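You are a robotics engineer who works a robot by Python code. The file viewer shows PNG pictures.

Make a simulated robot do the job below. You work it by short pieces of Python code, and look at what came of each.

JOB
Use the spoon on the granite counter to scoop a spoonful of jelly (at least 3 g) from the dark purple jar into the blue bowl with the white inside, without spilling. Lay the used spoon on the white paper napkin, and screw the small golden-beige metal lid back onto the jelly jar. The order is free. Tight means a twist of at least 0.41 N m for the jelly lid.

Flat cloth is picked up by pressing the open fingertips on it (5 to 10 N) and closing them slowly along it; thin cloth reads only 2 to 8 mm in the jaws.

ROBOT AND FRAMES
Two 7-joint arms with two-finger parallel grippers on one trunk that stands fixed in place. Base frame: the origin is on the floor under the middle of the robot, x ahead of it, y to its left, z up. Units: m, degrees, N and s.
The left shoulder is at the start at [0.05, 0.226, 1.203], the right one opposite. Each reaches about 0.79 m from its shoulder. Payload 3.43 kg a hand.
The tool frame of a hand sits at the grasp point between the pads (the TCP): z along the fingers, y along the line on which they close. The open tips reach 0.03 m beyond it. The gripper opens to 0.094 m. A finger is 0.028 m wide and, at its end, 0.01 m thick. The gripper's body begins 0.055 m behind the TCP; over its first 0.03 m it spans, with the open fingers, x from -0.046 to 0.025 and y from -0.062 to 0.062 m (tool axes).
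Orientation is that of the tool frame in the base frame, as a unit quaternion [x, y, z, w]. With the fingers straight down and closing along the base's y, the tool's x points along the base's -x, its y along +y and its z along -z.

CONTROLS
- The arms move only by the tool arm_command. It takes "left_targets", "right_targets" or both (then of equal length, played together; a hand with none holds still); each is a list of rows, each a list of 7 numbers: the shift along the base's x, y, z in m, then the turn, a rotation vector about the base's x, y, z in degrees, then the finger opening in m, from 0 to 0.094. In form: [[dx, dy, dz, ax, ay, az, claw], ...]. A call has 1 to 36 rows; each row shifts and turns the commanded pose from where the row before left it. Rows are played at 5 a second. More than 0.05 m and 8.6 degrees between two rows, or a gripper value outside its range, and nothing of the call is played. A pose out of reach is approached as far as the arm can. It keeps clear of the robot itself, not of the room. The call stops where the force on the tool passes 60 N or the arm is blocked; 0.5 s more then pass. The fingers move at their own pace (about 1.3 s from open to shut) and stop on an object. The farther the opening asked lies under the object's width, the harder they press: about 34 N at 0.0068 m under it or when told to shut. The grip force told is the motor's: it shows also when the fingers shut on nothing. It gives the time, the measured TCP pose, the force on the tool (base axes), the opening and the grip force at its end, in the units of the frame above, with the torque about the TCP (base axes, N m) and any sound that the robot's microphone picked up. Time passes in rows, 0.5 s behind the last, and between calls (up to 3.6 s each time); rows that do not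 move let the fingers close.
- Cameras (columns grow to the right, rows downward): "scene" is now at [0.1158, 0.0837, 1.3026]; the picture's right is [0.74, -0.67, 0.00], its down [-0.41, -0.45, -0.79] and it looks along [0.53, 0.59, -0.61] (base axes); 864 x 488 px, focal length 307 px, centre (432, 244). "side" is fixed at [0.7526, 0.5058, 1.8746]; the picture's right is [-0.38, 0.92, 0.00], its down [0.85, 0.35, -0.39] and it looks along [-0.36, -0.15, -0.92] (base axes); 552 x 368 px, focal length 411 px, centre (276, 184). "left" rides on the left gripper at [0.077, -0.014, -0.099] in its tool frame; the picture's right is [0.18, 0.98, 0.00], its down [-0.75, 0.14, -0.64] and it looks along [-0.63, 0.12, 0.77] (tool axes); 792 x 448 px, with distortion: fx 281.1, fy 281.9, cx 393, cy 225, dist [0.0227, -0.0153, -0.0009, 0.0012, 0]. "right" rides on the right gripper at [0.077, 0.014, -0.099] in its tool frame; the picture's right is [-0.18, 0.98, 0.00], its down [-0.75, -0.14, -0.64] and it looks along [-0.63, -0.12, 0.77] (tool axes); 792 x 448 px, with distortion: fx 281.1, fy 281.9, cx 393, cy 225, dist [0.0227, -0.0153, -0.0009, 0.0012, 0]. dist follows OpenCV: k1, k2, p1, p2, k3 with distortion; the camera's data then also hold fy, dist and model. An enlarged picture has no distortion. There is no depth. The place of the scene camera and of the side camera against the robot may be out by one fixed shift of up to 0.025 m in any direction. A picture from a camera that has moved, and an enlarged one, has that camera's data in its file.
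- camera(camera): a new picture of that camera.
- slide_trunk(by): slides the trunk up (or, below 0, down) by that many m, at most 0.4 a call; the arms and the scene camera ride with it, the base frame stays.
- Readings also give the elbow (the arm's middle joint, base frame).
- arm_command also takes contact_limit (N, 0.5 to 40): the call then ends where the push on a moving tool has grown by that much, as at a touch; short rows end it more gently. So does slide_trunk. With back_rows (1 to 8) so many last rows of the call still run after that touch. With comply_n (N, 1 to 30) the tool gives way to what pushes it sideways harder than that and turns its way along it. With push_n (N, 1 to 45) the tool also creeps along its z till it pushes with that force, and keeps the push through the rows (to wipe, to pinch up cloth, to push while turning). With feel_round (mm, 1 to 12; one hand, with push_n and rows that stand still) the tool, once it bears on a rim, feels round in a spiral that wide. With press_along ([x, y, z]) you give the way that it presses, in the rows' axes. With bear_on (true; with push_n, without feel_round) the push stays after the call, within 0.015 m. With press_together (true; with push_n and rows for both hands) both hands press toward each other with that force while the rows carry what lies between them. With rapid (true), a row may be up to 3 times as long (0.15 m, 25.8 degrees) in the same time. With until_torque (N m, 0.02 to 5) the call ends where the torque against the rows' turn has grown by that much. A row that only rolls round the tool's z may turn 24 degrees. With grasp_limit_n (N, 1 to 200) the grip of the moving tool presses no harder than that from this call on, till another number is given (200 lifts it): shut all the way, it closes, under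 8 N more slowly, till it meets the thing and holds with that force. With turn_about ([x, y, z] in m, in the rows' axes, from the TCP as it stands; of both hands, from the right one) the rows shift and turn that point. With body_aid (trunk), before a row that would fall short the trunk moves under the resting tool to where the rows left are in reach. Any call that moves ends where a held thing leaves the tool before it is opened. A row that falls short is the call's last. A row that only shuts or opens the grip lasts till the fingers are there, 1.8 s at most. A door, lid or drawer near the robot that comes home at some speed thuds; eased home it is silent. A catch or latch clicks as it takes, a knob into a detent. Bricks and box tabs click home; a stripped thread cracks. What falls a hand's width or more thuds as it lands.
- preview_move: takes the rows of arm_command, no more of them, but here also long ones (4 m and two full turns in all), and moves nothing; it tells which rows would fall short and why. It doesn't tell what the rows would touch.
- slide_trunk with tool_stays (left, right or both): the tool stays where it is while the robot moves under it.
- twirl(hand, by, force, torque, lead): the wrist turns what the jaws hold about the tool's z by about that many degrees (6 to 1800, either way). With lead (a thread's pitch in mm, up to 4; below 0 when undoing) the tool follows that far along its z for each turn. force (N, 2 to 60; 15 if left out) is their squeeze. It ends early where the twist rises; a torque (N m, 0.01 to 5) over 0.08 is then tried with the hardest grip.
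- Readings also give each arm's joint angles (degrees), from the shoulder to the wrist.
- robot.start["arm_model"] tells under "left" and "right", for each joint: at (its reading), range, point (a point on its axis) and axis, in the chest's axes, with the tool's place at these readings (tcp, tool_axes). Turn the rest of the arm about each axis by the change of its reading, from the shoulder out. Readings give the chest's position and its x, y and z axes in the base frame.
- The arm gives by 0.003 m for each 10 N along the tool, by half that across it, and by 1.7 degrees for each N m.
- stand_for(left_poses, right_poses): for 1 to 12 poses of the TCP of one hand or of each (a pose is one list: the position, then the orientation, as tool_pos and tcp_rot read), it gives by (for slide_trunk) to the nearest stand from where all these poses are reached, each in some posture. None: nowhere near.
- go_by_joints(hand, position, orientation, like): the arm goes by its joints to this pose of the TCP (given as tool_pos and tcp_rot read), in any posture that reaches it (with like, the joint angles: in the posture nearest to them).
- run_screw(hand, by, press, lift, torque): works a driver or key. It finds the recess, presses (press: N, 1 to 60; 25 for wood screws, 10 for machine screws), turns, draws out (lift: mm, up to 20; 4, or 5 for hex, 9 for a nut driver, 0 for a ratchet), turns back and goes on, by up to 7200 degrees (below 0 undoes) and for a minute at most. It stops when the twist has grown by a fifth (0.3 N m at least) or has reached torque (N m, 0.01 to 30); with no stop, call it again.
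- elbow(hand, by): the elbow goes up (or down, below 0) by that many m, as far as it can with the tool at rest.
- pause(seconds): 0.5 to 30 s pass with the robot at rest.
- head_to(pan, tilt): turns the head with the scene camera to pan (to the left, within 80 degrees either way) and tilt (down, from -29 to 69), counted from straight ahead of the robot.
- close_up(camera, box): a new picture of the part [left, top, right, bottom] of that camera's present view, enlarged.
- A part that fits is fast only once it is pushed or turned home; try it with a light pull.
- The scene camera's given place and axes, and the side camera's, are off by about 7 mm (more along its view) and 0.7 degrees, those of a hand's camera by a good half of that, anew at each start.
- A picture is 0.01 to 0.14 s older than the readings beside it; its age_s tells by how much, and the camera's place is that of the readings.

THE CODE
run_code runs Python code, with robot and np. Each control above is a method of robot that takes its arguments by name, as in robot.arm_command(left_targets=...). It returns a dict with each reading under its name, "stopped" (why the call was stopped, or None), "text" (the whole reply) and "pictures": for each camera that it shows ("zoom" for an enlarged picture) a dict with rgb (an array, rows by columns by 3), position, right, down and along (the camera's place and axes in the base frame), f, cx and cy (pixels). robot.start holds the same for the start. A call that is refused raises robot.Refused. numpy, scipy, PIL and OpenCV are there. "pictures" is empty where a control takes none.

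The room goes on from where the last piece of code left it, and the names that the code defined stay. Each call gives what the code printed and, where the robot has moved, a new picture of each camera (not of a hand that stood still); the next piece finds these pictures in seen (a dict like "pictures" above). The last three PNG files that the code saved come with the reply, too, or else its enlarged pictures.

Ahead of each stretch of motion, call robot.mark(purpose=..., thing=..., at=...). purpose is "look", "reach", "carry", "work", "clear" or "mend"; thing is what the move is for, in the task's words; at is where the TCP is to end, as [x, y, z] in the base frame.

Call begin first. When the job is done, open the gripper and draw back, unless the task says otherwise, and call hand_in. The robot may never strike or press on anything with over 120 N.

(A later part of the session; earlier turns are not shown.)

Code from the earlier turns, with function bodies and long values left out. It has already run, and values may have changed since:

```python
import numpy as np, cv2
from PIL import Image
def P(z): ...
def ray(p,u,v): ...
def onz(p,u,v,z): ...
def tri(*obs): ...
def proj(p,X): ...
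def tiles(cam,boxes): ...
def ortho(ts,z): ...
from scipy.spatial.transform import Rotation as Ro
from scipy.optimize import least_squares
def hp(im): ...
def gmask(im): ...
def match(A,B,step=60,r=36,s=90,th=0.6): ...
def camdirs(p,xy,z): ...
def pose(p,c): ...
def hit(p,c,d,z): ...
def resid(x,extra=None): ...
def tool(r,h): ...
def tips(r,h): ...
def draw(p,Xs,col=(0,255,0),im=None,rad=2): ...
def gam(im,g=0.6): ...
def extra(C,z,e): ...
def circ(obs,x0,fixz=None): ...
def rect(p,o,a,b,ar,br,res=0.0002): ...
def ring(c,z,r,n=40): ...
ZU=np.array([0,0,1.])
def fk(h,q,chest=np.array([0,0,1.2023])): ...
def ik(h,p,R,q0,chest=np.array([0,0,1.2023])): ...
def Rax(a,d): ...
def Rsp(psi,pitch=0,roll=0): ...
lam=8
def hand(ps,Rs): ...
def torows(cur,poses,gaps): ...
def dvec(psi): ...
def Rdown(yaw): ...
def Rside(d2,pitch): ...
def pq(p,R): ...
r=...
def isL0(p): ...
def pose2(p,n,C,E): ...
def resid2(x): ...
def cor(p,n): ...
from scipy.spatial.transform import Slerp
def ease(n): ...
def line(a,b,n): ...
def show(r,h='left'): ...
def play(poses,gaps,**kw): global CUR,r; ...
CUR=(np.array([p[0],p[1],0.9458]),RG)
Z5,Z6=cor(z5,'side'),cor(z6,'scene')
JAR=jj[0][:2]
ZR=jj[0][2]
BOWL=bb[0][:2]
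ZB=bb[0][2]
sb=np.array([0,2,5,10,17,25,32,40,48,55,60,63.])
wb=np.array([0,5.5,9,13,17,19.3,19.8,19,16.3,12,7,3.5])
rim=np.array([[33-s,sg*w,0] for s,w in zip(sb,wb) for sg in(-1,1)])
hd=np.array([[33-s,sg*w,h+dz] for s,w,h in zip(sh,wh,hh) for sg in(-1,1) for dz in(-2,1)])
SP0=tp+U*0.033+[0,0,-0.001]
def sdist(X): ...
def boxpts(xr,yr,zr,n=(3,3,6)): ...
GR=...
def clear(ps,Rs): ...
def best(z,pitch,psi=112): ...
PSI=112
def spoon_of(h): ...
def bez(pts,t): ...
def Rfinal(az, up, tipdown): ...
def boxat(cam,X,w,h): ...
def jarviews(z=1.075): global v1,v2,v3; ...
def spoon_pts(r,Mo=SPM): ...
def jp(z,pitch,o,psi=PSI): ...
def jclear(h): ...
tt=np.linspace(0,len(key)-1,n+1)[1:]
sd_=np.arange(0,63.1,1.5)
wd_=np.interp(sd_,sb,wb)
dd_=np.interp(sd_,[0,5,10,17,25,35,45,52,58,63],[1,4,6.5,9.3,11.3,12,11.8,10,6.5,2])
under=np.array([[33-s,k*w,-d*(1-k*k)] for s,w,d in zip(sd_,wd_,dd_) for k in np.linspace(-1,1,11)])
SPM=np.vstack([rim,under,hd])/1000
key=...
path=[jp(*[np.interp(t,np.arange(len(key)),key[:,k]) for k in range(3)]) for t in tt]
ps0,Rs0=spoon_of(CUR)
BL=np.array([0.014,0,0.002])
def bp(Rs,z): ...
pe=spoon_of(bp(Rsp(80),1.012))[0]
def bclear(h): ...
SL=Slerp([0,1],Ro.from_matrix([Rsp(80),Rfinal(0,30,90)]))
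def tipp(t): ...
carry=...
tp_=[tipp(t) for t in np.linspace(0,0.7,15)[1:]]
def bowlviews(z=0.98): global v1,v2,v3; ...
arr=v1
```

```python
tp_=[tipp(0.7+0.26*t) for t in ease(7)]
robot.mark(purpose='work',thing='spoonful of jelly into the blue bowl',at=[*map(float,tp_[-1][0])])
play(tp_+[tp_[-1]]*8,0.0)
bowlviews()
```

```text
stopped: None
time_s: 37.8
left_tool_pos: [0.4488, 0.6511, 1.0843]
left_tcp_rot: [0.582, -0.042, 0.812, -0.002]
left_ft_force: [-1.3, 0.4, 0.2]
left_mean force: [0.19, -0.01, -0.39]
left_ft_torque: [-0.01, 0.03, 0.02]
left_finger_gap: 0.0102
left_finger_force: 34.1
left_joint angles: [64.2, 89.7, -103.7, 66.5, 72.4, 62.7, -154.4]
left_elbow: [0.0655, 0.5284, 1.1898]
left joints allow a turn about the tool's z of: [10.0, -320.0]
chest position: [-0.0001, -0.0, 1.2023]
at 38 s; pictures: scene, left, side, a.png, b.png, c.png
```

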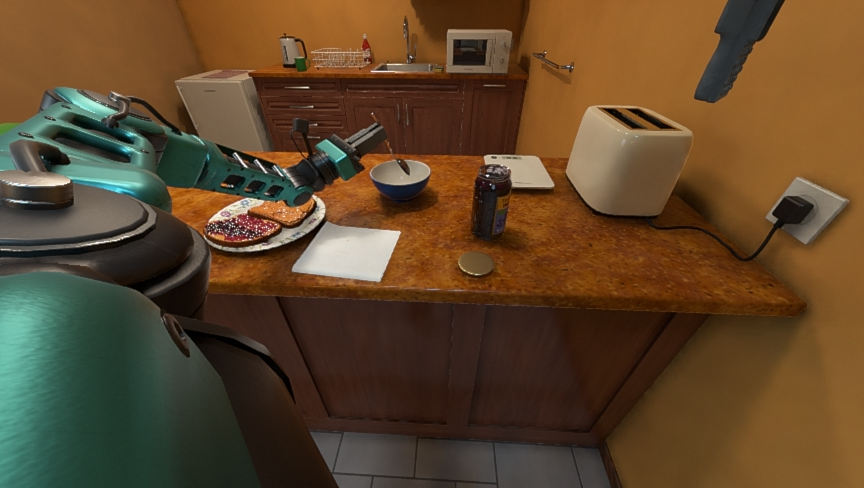

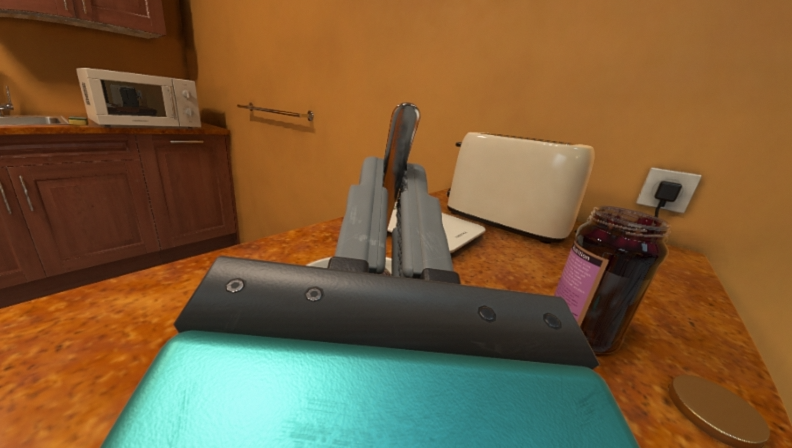

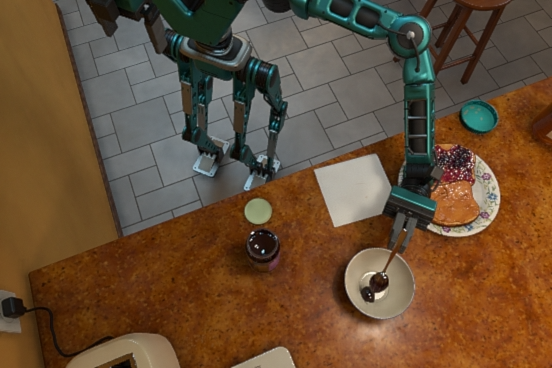

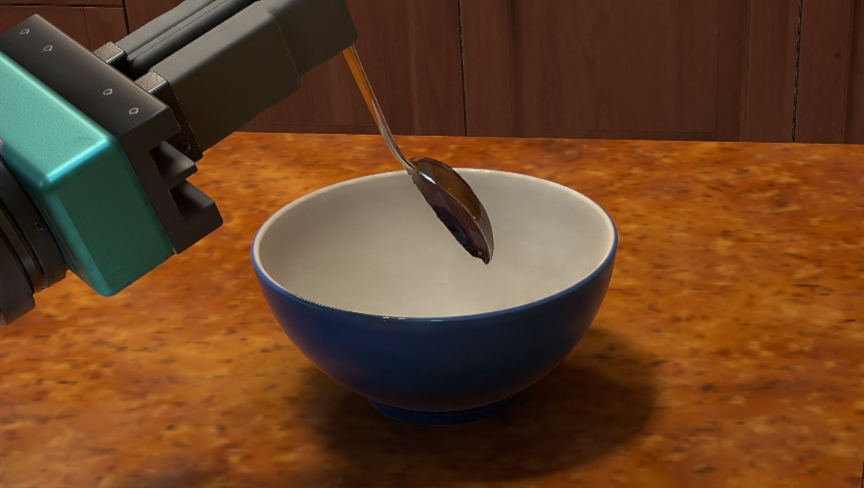

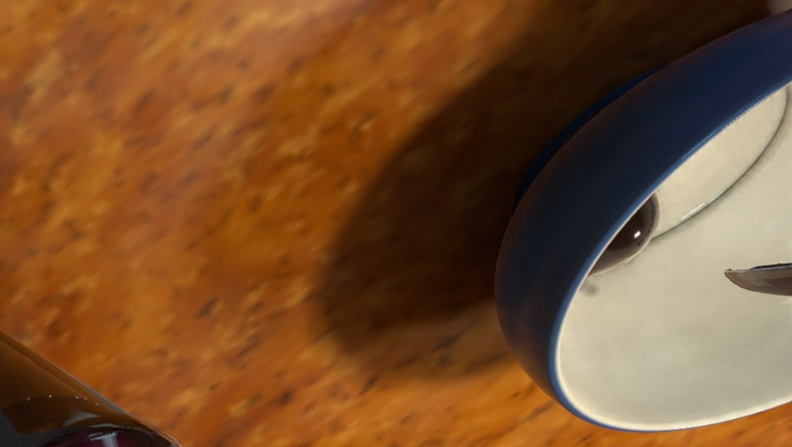

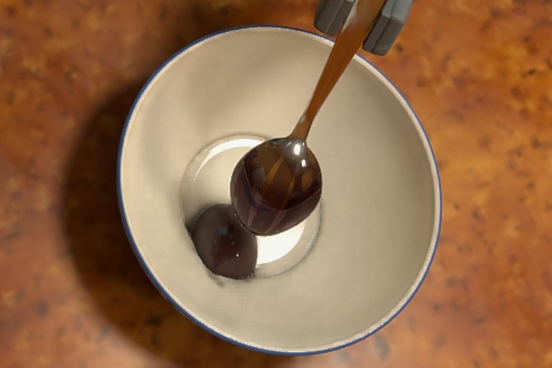

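```python
NA=tri((Z5,167,57),(Z6,499,441))[0];NC=tri((Z5,333,131),(Z6,322,238))[0];NB=tri((Z5,288,26),(Z6,202,406))[0];ND=tri((Z5,208,168),(Z6,569,273))[0]
print(NA,NB,NC,ND)
dn=(NC-NA)[:2];PN=np.degrees(np.arctan2(dn[1],dn[0]));print(PN,np.linalg.norm(dn))
SN=np.r_[NA[:2],SP0[2]]+dvec(PN)*(0.0155+0.156)
ps0,Rs0=spoon_of(CUR);b0=ps0+Rs0@BL;Re=Rsp(PN);be=SN+[0,0,0.016]+Re@BL
sl=Slerp([0,1],Ro.from_matrix([Rs0,Re]))
path=[]
for t in np.arange(1,29)/28:
    a=min(1,t/0.75);a=0.6*a+0.4*(3*a*a-2*a**3);Rs=sl(a).as_matrix()
    u=0.7*t+0.3*(3*t*t-2*t**3)
    b=bez([b0,b0+[0,0,0.02],b0+[0.01,0,0.04],b0+[0.0,0,0.08],be+[0.02,0,0.13],be+[0,0,0.05],be],u)
    path.append(hand(b-Rs@BL,Rs))
for h in path:
    ps,Rs=spoon_of(h);print(ps.round(3),round(np.degrees(np.arccos(min(1,Rs[2,2])))),bclear(h),jclear(h))
rows=np.array(torows(CUR,path,0));print(np.linalg.norm(rows[:,:3],axis=1).max(),np.linalg.norm(rows[:,3:6],axis=1).max())
print(robot.preview_move(left_targets=rows.tolist())['text'])
z=robot.close_up(camera='side',box=[345,268,405,312])
```

```text
[0.3    0.4296 0.9179] [0.1953 0.5619 0.9171] [0.318  0.6577 0.9258] [0.4215 0.5293 0.9165]
85.48218046662956 0.22879955174729216
[0.519 0.654 0.994] 114 (48, 0.98) 196.3
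[0.52  0.653 0.997] 110 (51, 0.997) 195.9
[0.521 0.652 1.001] 106 (53, 1.017) 193.0
[0.522 0.652 1.005] 101 (54, 1.039) 186.2
[0.522 0.65  1.009] 96 (54, 1.055) 178.3
[0.522 0.649 1.014] 91 (55, 1.064) 169.2
[0.521 0.648 1.018] 85 (55, 1.073) 159.2
[0.518 0.646 1.023] 78 (55, 1.082) 149.0
[0.514 0.644 1.027] 72 (54, 1.091) 138.8
[0.508 0.641 1.032] 65 (52, 1.095) 129.2
[0.499 0.638 1.036] 58 (48, 1.092) 120.6
[0.488 0.635 1.039] 51 (44, 1.087) 111.7
[0.475 0.632 1.041] 44 (42, 1.082) 103.4
[0.46  0.628 1.042] 38 (42, 1.075) 98.5
[0.444 0.624 1.042] 31 (45, 1.068) 99.0
[0.426 0.621 1.041] 25 (50, 1.059) 106.9
[0.408 0.617 1.038] 19 (57, 1.049) 121.2
[0.391 0.614 1.033] 13 (66, 1.038) 133.0
[0.374 0.611 1.027] 8 (75, 1.026) 135.9
[0.359 0.608 1.019] 4 (84, 1.012) 139.1
[0.346 0.606 1.01 ] 0 (92, 0.998) 145.7
[0.335 0.604 1.001] 0 (101, 0.989) 154.0
[0.327 0.603 0.991] 0 (108, 0.979) 158.9
[0.321 0.602 0.98 ] 0 (114, 0.968) 162.4
[0.317 0.601 0.97 ] 0 (119, 0.958) 164.9
[0.315 0.601 0.96 ] 0 (123, 0.948) 166.4
[0.314 0.601 0.951] 0 (125, 0.939) 167.4
[0.314 0.601 0.943] 0 (128, 0.931) 167.4
0.02369735601665651 7.6903682551715455
every row is in reach
at 38 s; pictures: scene, side, 162_zoom.png
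```

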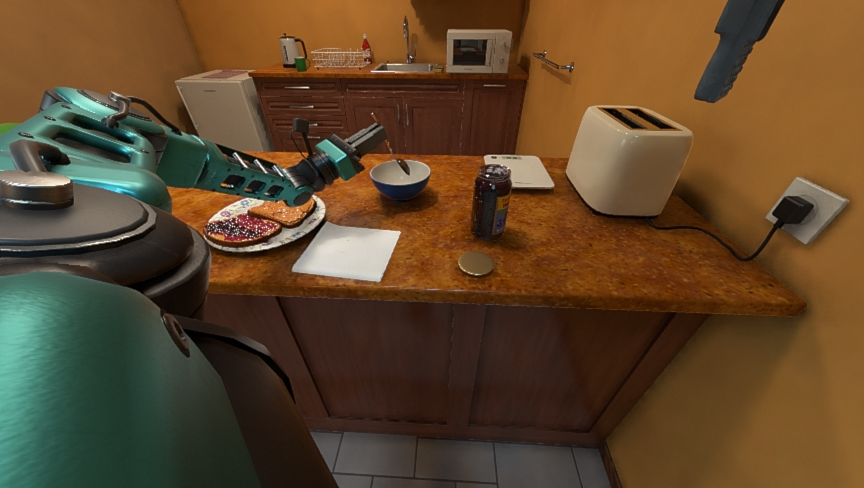

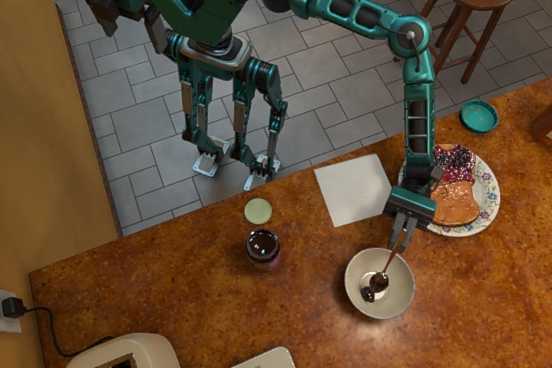

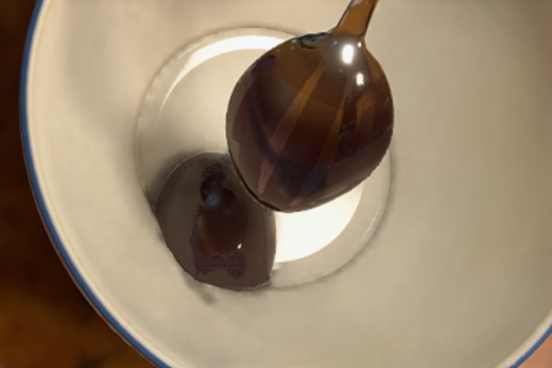

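```python
HN=hand(SN+[0,0,0.002],Re)
robot.mark(purpose='carry',thing='used spoon onto the white paper napkin',at=[*map(float,HN[0])])
play(path,0.0)
def napviews():
    global v1,v3
    X=np.array([0.309,0.544,0.92]);v1=boxat('scene',X,160,90);v3=boxat('side',X,150,100)
    for p,fn in ((v1,'a.png'),(v3,'c.png')): Image.fromarray(p['rgb']).save(fn)
napviews()
Image.fromarray(boxat('side',np.r_[BOWL,0.95],120,80)['rgb']).save('b.png')
```

```text
stopped: None
time_s: 43.8
left_tool_pos: [0.3039, 0.4869, 0.9611]
left_tcp_rot: [-0.678, 0.732, 0.047, 0.049]
left_ft_force: [-0.2, -0.8, 0.0]
left_ft_torque: [0.04, -0.01, -0.01]
left_finger_gap: 0.0102
left_finger_force: 34.4
left_joint angles: [77.1, 99.2, -89.1, 116.5, -101.2, 80.4, -75.4]
left_elbow: [0.0204, 0.5301, 1.2087]
left joints allow a turn about the tool's z of: [90.0, -240.0]
chest position: [-0.0, -0.0, 1.2021]
at 44 s; pictures: scene, left, side, a.png, c.png, b.png
```

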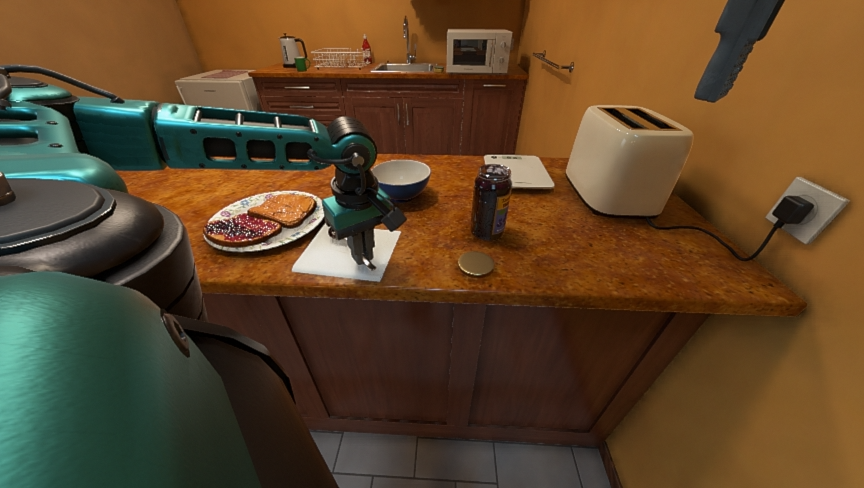

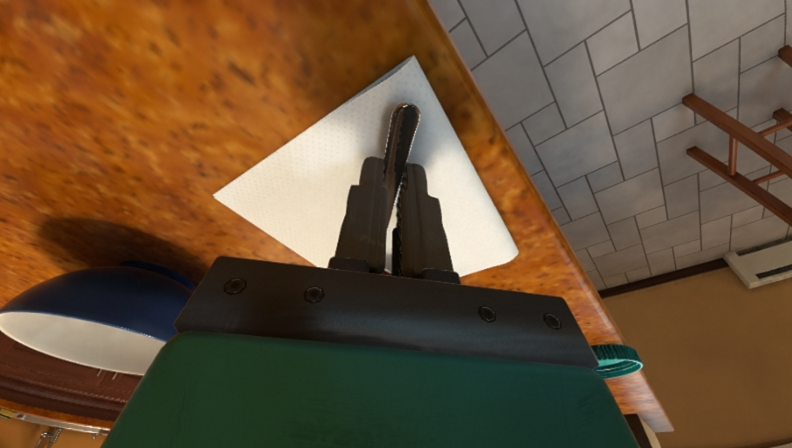

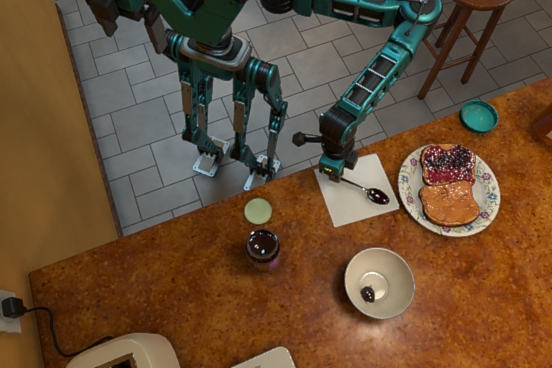

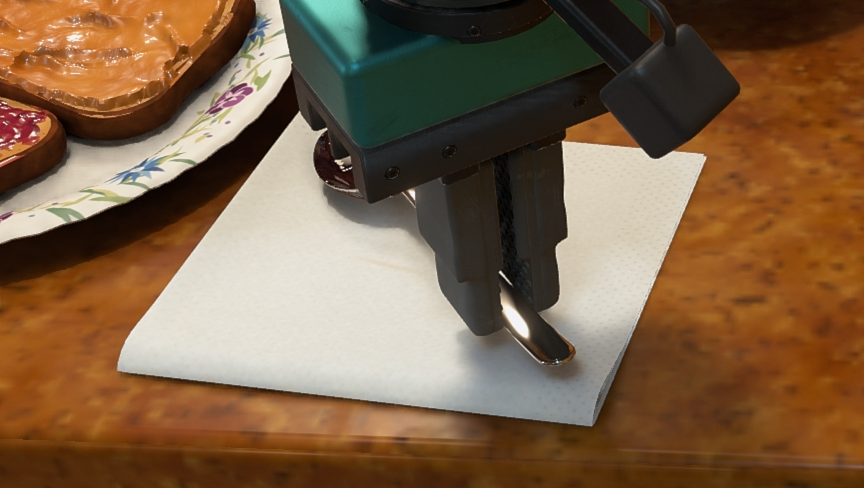

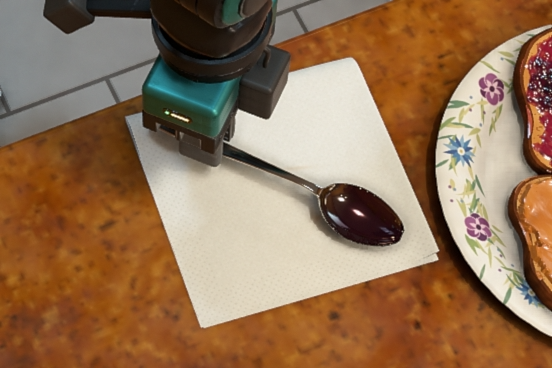

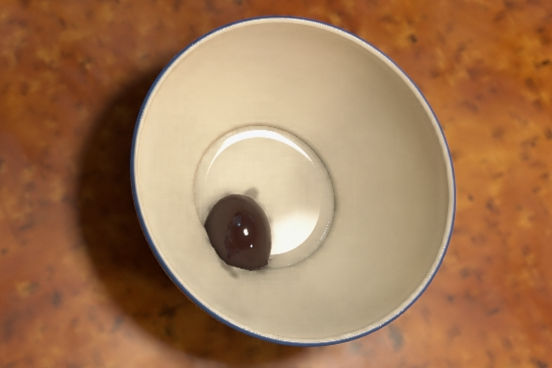

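```python
p,R=CUR;p=p+dvec(PN)*0.002
play([(p+[0,0,-d],R) for d in (0.003,0.006,0.008,0.009,0.010,0.011,0.012,0.013,0.014,0.015,0.0155)],0.0,contact_limit=2.5)
napviews()
```

```text
stopped: stopped in row 11 (left hand): the force on the tool changed by as much as was asked; the commanded pose now lies on the row's line, as far along as the tool got
time_s: 47.0
left_tool_pos: [0.3048, 0.4867, 0.9482]
left_tcp_rot: [-0.677, 0.733, 0.046, 0.05]
left_ft_force: [-0.3, 0.2, 0.7]
left_ft_torque: [-0.02, -0.01, -0.01]
left_finger_gap: 0.0102
left_finger_force: 33.7
left_joint angles: [75.6, 98.6, -90.3, 115.7, -102.3, 77.8, -75.1]
left_elbow: [0.026, 0.5318, 1.2109]
left joints allow a turn about the tool's z of: [90.0, -240.0]
chest position: [-0.0001, -0.0001, 1.2021]
stopped in row 11 (left hand): the force on the tool changed by as much as was asked; the commanded pose now lies on the row's line, as far along as the tool got
at 47 s; pictures: scene, left, side, a.png, c.png
```

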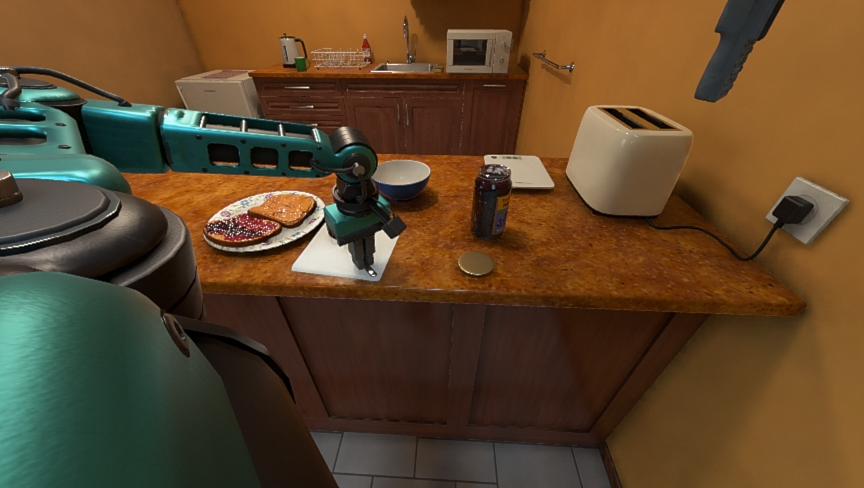

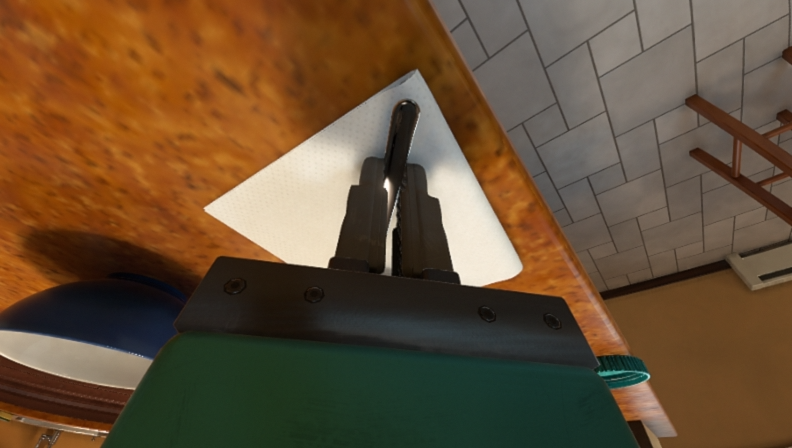

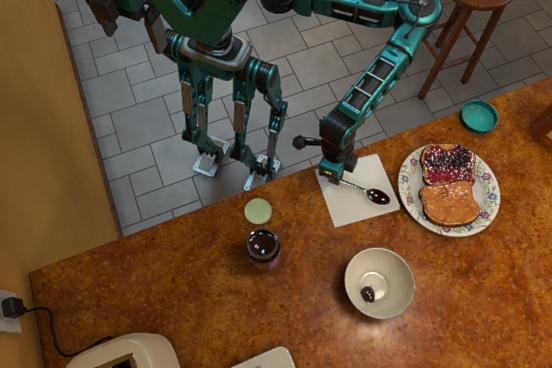

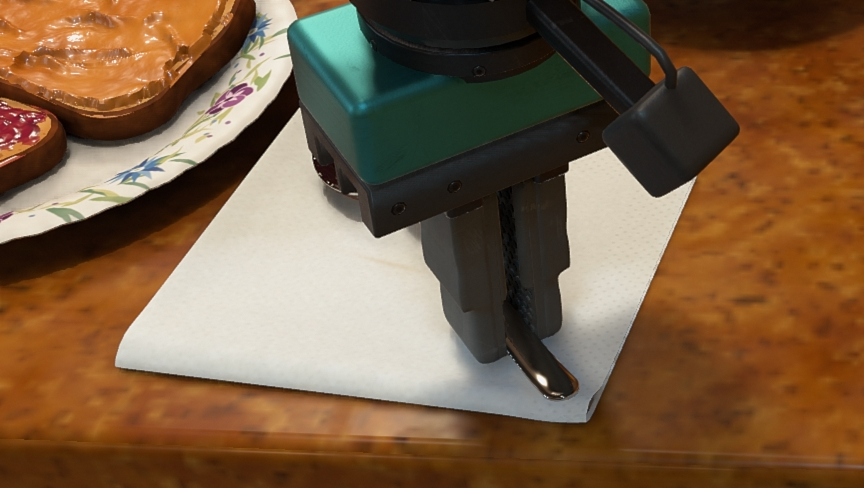

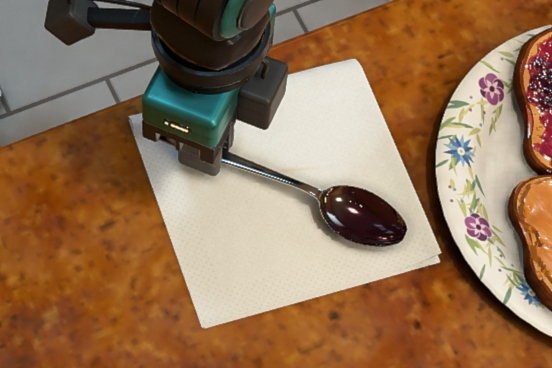

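```python
LID=np.array([0.4581,0.3459]);YL=78
p=tool(r,'left')[0];CUR=(p,R)
rel=[(p+[0,0,0.001],R),(p+[0,0,0.001],R),(p+[0,0,0.004],R),(p+[0,0,0.012],R),(p+[0,0,0.024],R)]
a=rel[-1][0];b=np.r_[LID,0.985];y0=PN-180
path=[]
for t in (lambda t:0.75*t+0.25*(3*t*t-2*t**3))(np.arange(1,25)/24):
    path.append((bez([a,a+[0,0,0.08],b+[-0.09,0.0,0.04],b+[0,0,0.05],b],t),Rax(ZU,y0+(YL-y0)*t)@Rax([0,1,0],lam*(1-t))@np.diag([1,-1,-1.])))
print(np.degrees(Ro.from_matrix(Rax(ZU,y0)@Rax([0,1,0],lam)@np.diag([1,-1,-1.])@R.T).as_rotvec()))
GO=np.vstack([boxpts((-.015,.015),(-.063,.063),(-.075,.03),(3,9,10)),GR])
print([round(sdist(h[0]+GO@h[1].T).min()*1000) for h in path+[(np.r_[LID,0.946],Rdown(YL))]])
rows=np.array(torows(rel[-1],path,0));print(np.linalg.norm(rows[:,:3],axis=1).max(),np.linalg.norm(rows[:,3:6],axis=1).max())
pv=robot.preview_move(left_targets=torows(CUR,rel+path,0.03))['text'];print(pv)
assert 'every row' in pv and min(sdist(h[0]+GO@h[1].T).min() for h in path)>0.012
robot.mark(purpose='clear',thing='used spoon',at=[*map(float,a)])
play(rel,[0.0,0.022,0.022,0.025,0.03])
if not r['stopped']:
    robot.mark(purpose='reach',thing='golden-beige metal lid',at=[*map(float,LID),0.946])
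    play(path,np.clip(np.linspace(0.035,0.12,24),0,0.084))
napviews()
Image.fromarray(boxat('left',np.r_[LID,0.924],400,226)['rgb']).save('b.png')
```

```text
[ 0.1835  0.0068 -0.1587]
[161, 161, 151, 139, 124, 110, 97, 84, 73, 64, 57, 53, 49, 44, 39, 35, 33, 30, 27, 25, 27, 32, 32, 26, 19]
0.015038139323469275 8.089201986513226
every row is in reach
stopped: None
time_s: 48.8
left_tool_pos: [0.3041, 0.4877, 0.9725]
left_tcp_rot: [-0.677, 0.733, 0.047, 0.049]
left_ft_force: [-0.5, 0.2, 1.4]
left_ft_torque: [-0.03, -0.01, 0.06]
left_finger_gap: 0.0304
left_finger_force: 0.0
left_joint angles: [77.0, 99.7, -87.2, 116.6, -100.3, 81.9, -76.0]
left_elbow: [0.022, 0.5266, 1.2113]
left joints allow a turn about the tool's z of: [90.0, -240.0]
chest position: [-0.0001, -0.0, 1.2021]
stopped: None
time_s: 54.0
left_tool_pos: [0.458, 0.3466, 0.9846]
left_tcp_rot: [0.776, 0.63, 0.002, -0.001]
left_ft_force: [0.4, -0.3, -0.3]
left_ft_torque: [0.0, 0.01, -0.01]
left_finger_gap: 0.0834
left_finger_force: 0.0
left_joint angles: [79.8, 63.8, -82.0, 97.0, -94.8, 89.4, 111.0]
left_elbow: [0.1984, 0.4899, 1.1791]
left joints allow a turn about the tool's z of: [280.0, -60.0]
chest position: [-0.0, -0.0, 1.2024]
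at 54 s; pictures: scene, left, side, a.png, c.png, b.png
```

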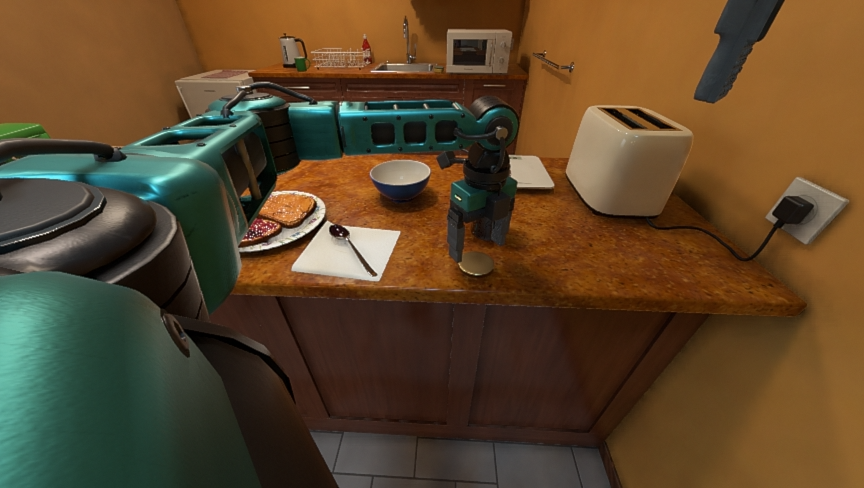

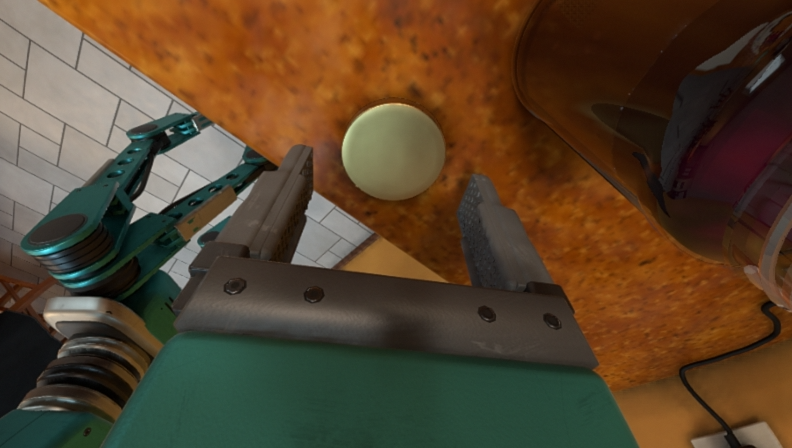

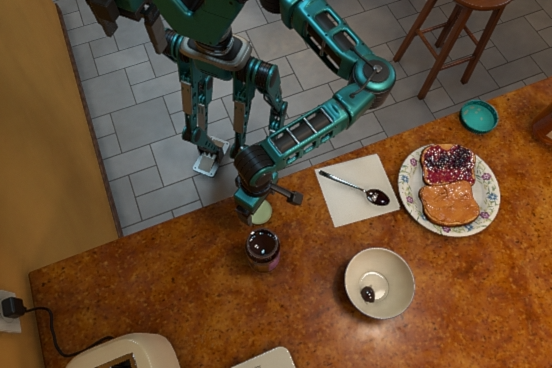

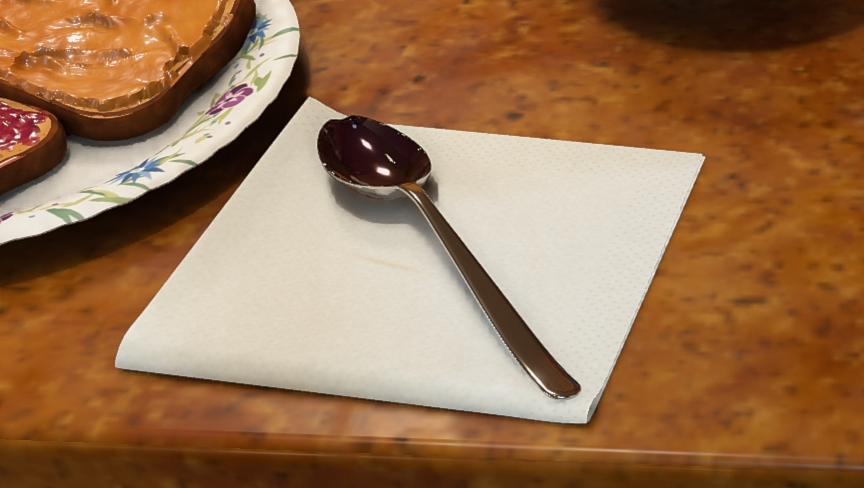

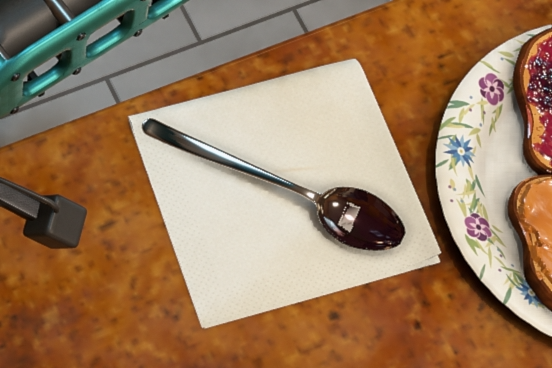

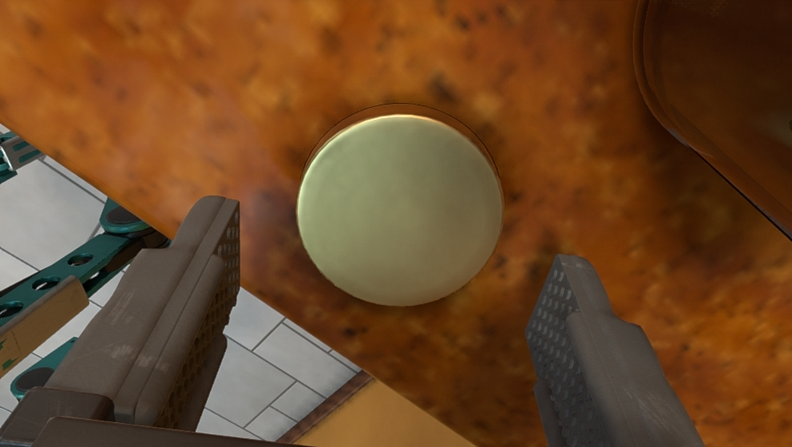

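```python
L1=boxat('left',np.r_[LID,0.924],400,226)
def fit2(p,L,z):
    Q=np.array([onz(p,u,v,z)[:2] for u,v in L]);s=least_squares(lambda x:np.linalg.norm(Q-x[:2],axis=1)-x[2],np.r_[Q.mean(0),.03],x_scale=.01);return s.x,np.std(s.fun)
lc,e=fit2(L1,[(297,212),(503,211),(400,114),(400,306)],0.9238);print(lc,e)
lb,e=fit2(L1,[(400,103),(350,117),(450,116),(310,158),(490,156)],0.915);print(lb,e)
pt,Rt=tool(r,'left');print('lid in tool',Rt.T@(np.r_[lc[:2],0.9238]-pt))
print(proj(L1,tips(r,'left')))
F=np.array([onz(L1,u,v,pt[2]-0.03) for u,v in((241,287),(239,198),(526,327),(557,253))]);print((F-pt)@Rt,((F-pt)@Rt).mean(0))
w=boxat('scene',np.r_[LID,0.94],144,81);w2=boxat('right',np.r_[LID,0.94],160,90)
for p,fn in((w,'a.png'),(w2,'b.png')):
    Image.fromarray(draw(p,np.vstack([tips(r,'left'),ring(LID,0.9243,0.0328)]),im=gam(p['rgb']),rad=1)).save(fn)
```

```text
[0.459  0.3468 0.0327] 0.00012638120301848037
[0.4592 0.3473 0.0326] 8.882350151793749e-05
lid in tool [0.0001 0.0009 0.0608]
[[242.9668 292.013 ]
 [242.6554 201.0375]
 [524.4368 333.7987]
 [557.6098 253.2051]]
[[-0.0123 -0.0422  0.0299]
 [ 0.0147 -0.0426  0.03  ]
 [-0.0114  0.0413  0.03  ]
 [ 0.014   0.0415  0.0301]] [ 0.0012 -0.0005  0.03  ]
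at 54 s; pictures: a.png, b.png
```

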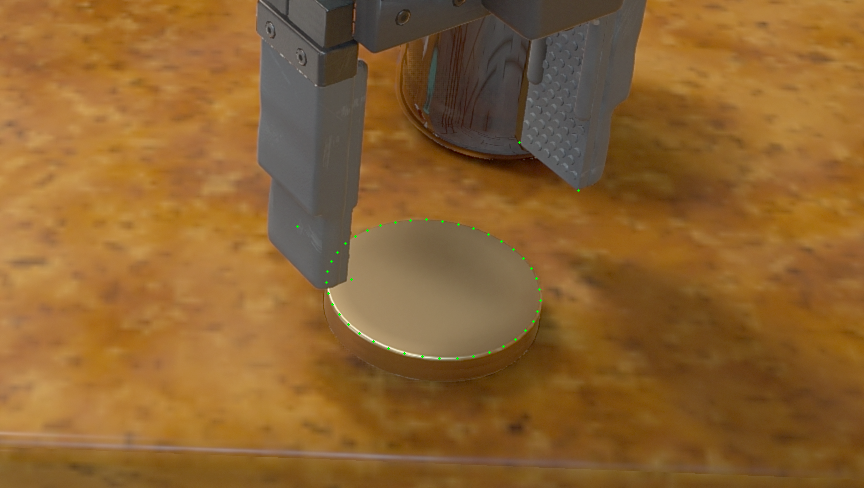

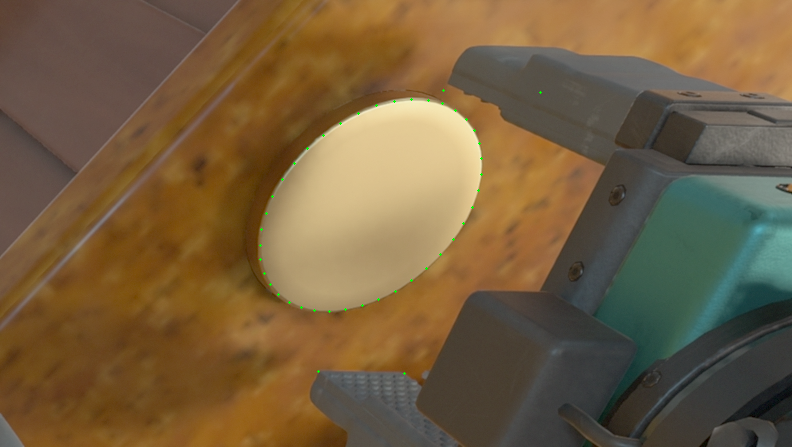

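```python
PL=np.array([0.4592,0.3453,0.9460])
robot.mark(purpose='reach',thing='golden-beige metal lid',at=[*map(float,PL)])
play(line(CUR,(PL,Rdown(YL)),6),[.084,.08,.08,.076,.076,.076],contact_limit=4)
play([CUR]*2,0.0)
rl=r
L2=boxat('left',np.r_[LID,0.924],300,170);Image.fromarray(L2['rgb']).save('a.png')
Image.fromarray(boxat('scene',np.r_[LID,0.93],144,81)['rgb']).save('b.png')
```

```text
stopped: None
time_s: 55.9
left_tool_pos: [0.4595, 0.3463, 0.9466]
left_tcp_rot: [0.777, 0.63, 0.002, -0.002]
left_ft_force: [-1.3, 0.7, 0.0]
left_ft_torque: [-0.01, -0.01, 0.03]
left_finger_gap: 0.0765
left_finger_force: 0.1
left_joint angles: [75.6, 62.7, -83.4, 95.5, -97.3, 84.5, 110.7]
left_elbow: [0.2029, 0.4859, 1.1713]
left joints allow a turn about the tool's z of: [280.0, -60.0]
chest position: [-0.0001, -0.0, 1.2024]
stopped: None
time_s: 57.1
left_tool_pos: [0.4595, 0.3463, 0.9466]
left_tcp_rot: [0.777, 0.63, 0.002, -0.001]
left_ft_force: [-0.6, -0.4, 0.1]
left_mean force: [0.01, -0.09, -0.03]
left_ft_torque: [0.01, 0.02, 0.0]
left_finger_gap: 0.0663
left_finger_force: 33.8
left_joint angles: [75.6, 62.7, -83.4, 95.5, -97.3, 84.4, 110.7]
left_elbow: [0.2029, 0.4859, 1.1713]
left joints allow a turn about the tool's z of: [280.0, -60.0]
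chest position: [-0.0001, -0.0, 1.2024]
at 57 s; pictures: scene, left, side, a.png, b.png
```

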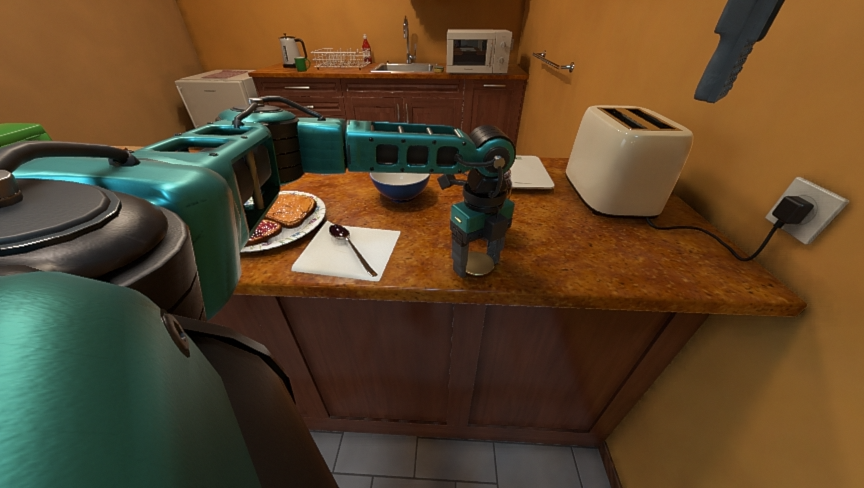

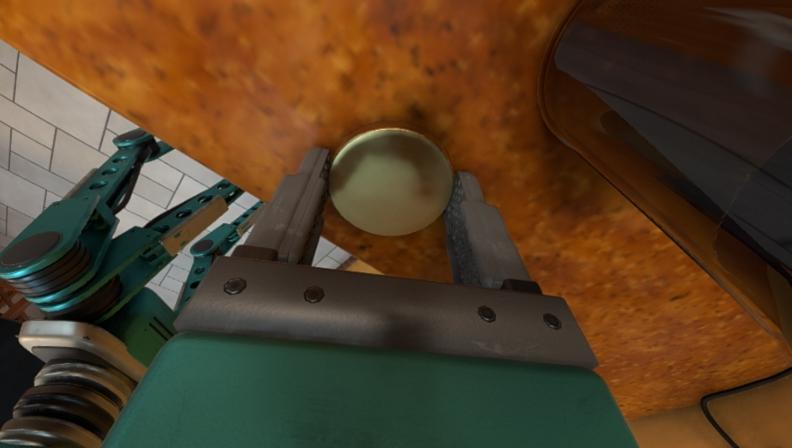

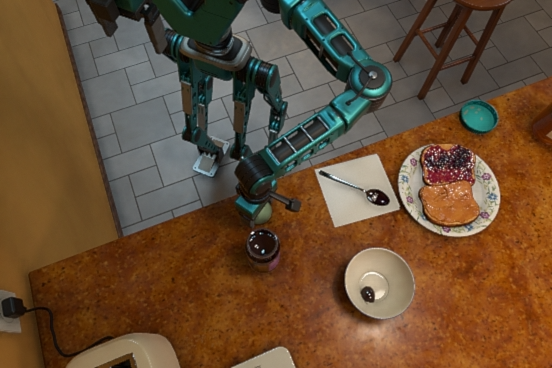

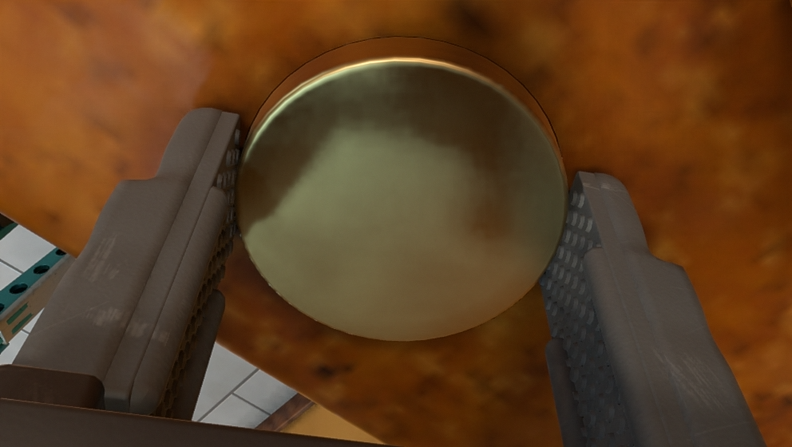

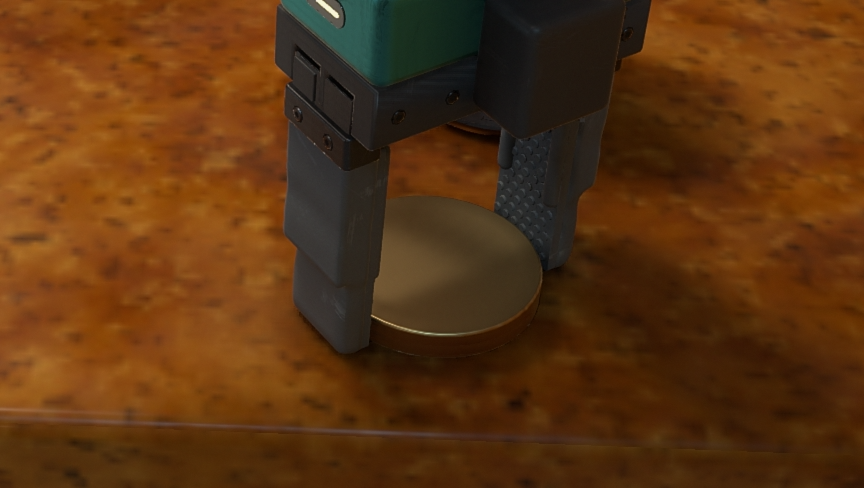

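```python
YJ=155
a=CUR[0];b=np.r_[JAR+[0.0015,0.0],1.1015]
path=[(bez([a,a+[-0.005,-0.003,0.12],a+[0,0,0.21],b+[-0.01,-0.005,0.04],b],t),Rdown(YL+(YJ-YL)*(3*t*t-2*t**3))) for t in ease(18)]
LM=np.vstack([ring([0,0],0.032,0.033),ring([0,0],0.022,0.033)])
GL=np.vstack([boxpts((-.015,.015),(-.055,.055),(-.075,.03),(3,9,10)),GR,LM])
cl=[round(sdist(h[0]+GL@h[1].T).min()*1000) for h in path];print(cl)
rows=np.array(torows(CUR,path,0));print(np.linalg.norm(rows[:,:3],axis=1).max(),np.linalg.norm(rows[:,3:6],axis=1).max())
pv=robot.preview_move(left_targets=rows.tolist())['text'];print(pv)
assert 'every row' in pv and min(cl)>=10
robot.mark(purpose='carry',thing='golden-beige metal lid',at=[float(b[0]),float(b[1]),1.085])
play(path,0.0)
def lidviews(ov=True):
    global v1,v2,v3
    X=np.r_[JAR,1.06];v1=boxat('scene',X,144,81);v2=boxat('right',X,132,75);v3=boxat('left',X,300,170)
    pt,Rt=tool(r,'left')
    for p,fn in ((v1,'a.png'),(v2,'b.png'),(v3,'c.png')):
        im=gam(p['rgb'],0.7)
        if ov: im=draw(p,pt+LM@Rt.T,im=im,rad=1);im=draw(p,ring(JAR,ZR,0.0305),(0,255,255),im=im,rad=1)
        Image.fromarray(im).save(fn)
lidviews()
```

```text
[22, 24, 27, 27, 22, 18, 13, 14, 26, 33, 38, 39, 38, 34, 29, 23, 17, 12]
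0.022213911722656018 7.94983560742964
every row is in reach
stopped: stopped in row 7 (left hand): the held thing left the tool; the commanded pose is now the measured one
time_s: 59.3
left_tool_pos: [0.4678, 0.3505, 1.0797]
left_tcp_rot: [0.65, 0.76, -0.001, 0.0]
left_ft_force: [0.0, -0.1, -0.4]
left_ft_torque: [-0.02, 0.03, -0.01]
left_finger_gap: 0.0
left_finger_force: 12.5
left_joint angles: [90.2, 61.6, -78.2, 92.8, -89.3, 102.0, 130.3]
left_elbow: [0.2147, 0.4877, 1.2095]
left joints allow a turn about the tool's z of: [300.0, -40.0]
chest position: [-0.0001, -0.0, 1.2018]
heard: thud
stopped in row 7 (left hand): the held thing left the tool; the commanded pose is now the measured one
at 59 s; pictures: scene, left, side, a.png, b.png, c.png
```

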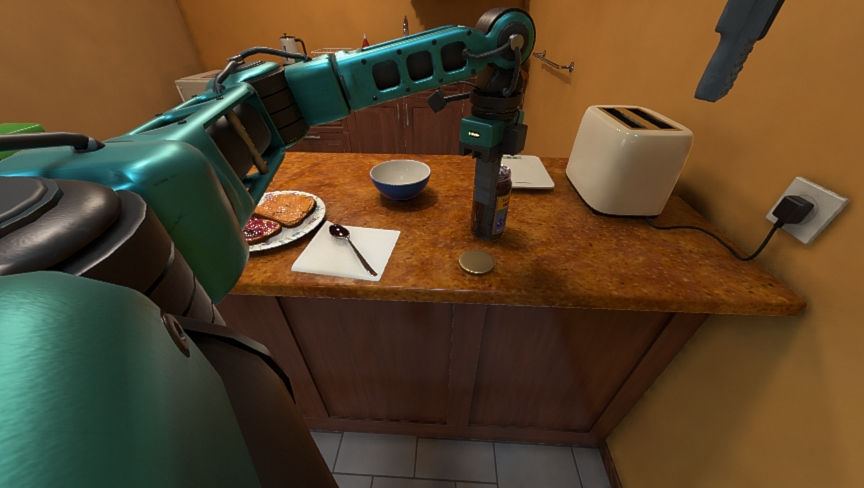

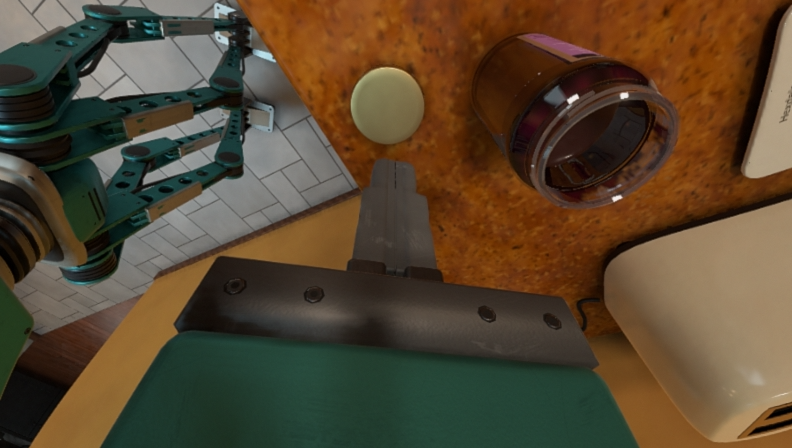

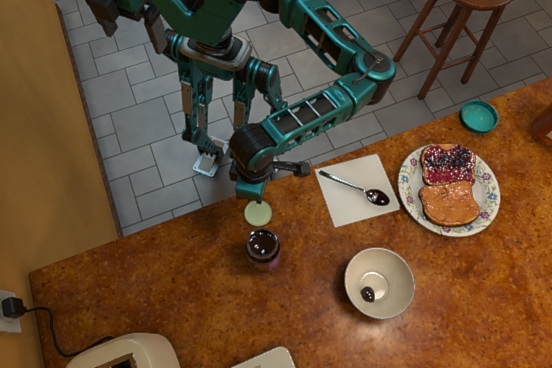

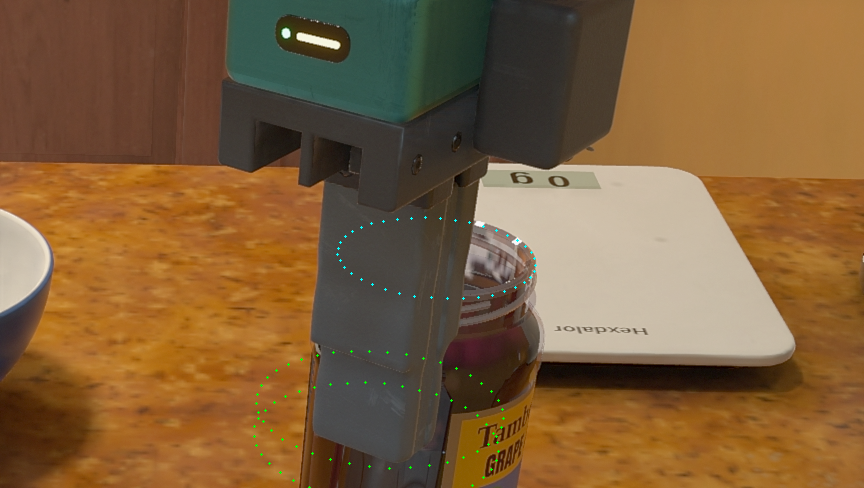

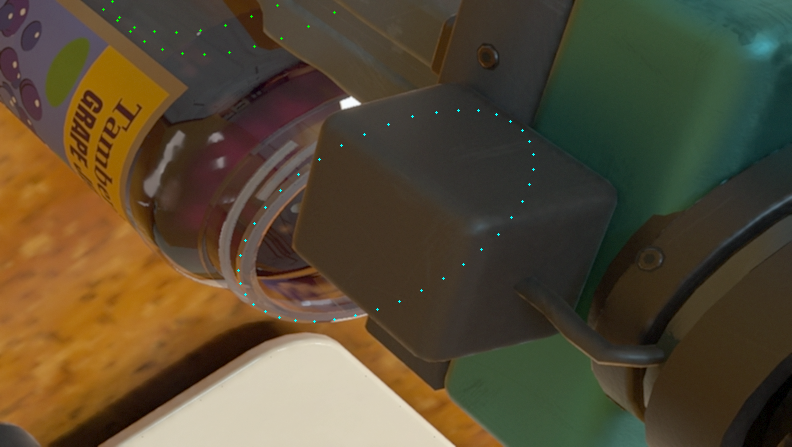

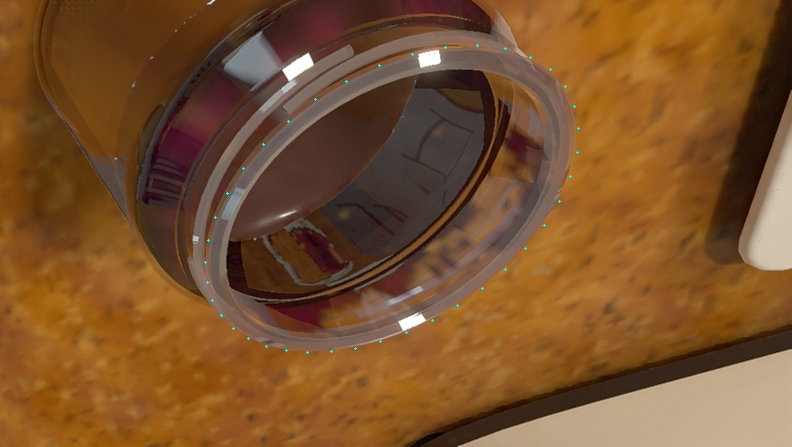

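```python
pt,Rt=tool(rl,'left')
lc,e=fit2(L2,[(236,195),(567,205),(398,57),(402,341)],0.9238);print('old top',lc,e,Rt.T@(np.r_[lc[:2],0.9238]-pt))
lb,e=fit2(L2,[(398,36),(300,66),(500,72),(255,120),(550,130)],0.915);print('old bottom',lb,e)
L3=boxat('left',np.r_[LID,0.924],200,113);w=boxat('scene',np.r_[LID,0.924],80,45);w3=boxat('side',np.r_[LID,0.924],60,40)
for p,fn in((L3,'a.png'),(w,'b.png'),(w3,'c.png')): Image.fromarray(gam(p['rgb'],.7)).save(fn)
```

```text
old top [0.459  0.3465 0.0327] 9.225769635780114e-05 [ 0.     -0.0006  0.0228]
old bottom [0.4585 0.347  0.0326] 0.00024226669659140165
at 59 s; pictures: a.png, b.png, c.png
```

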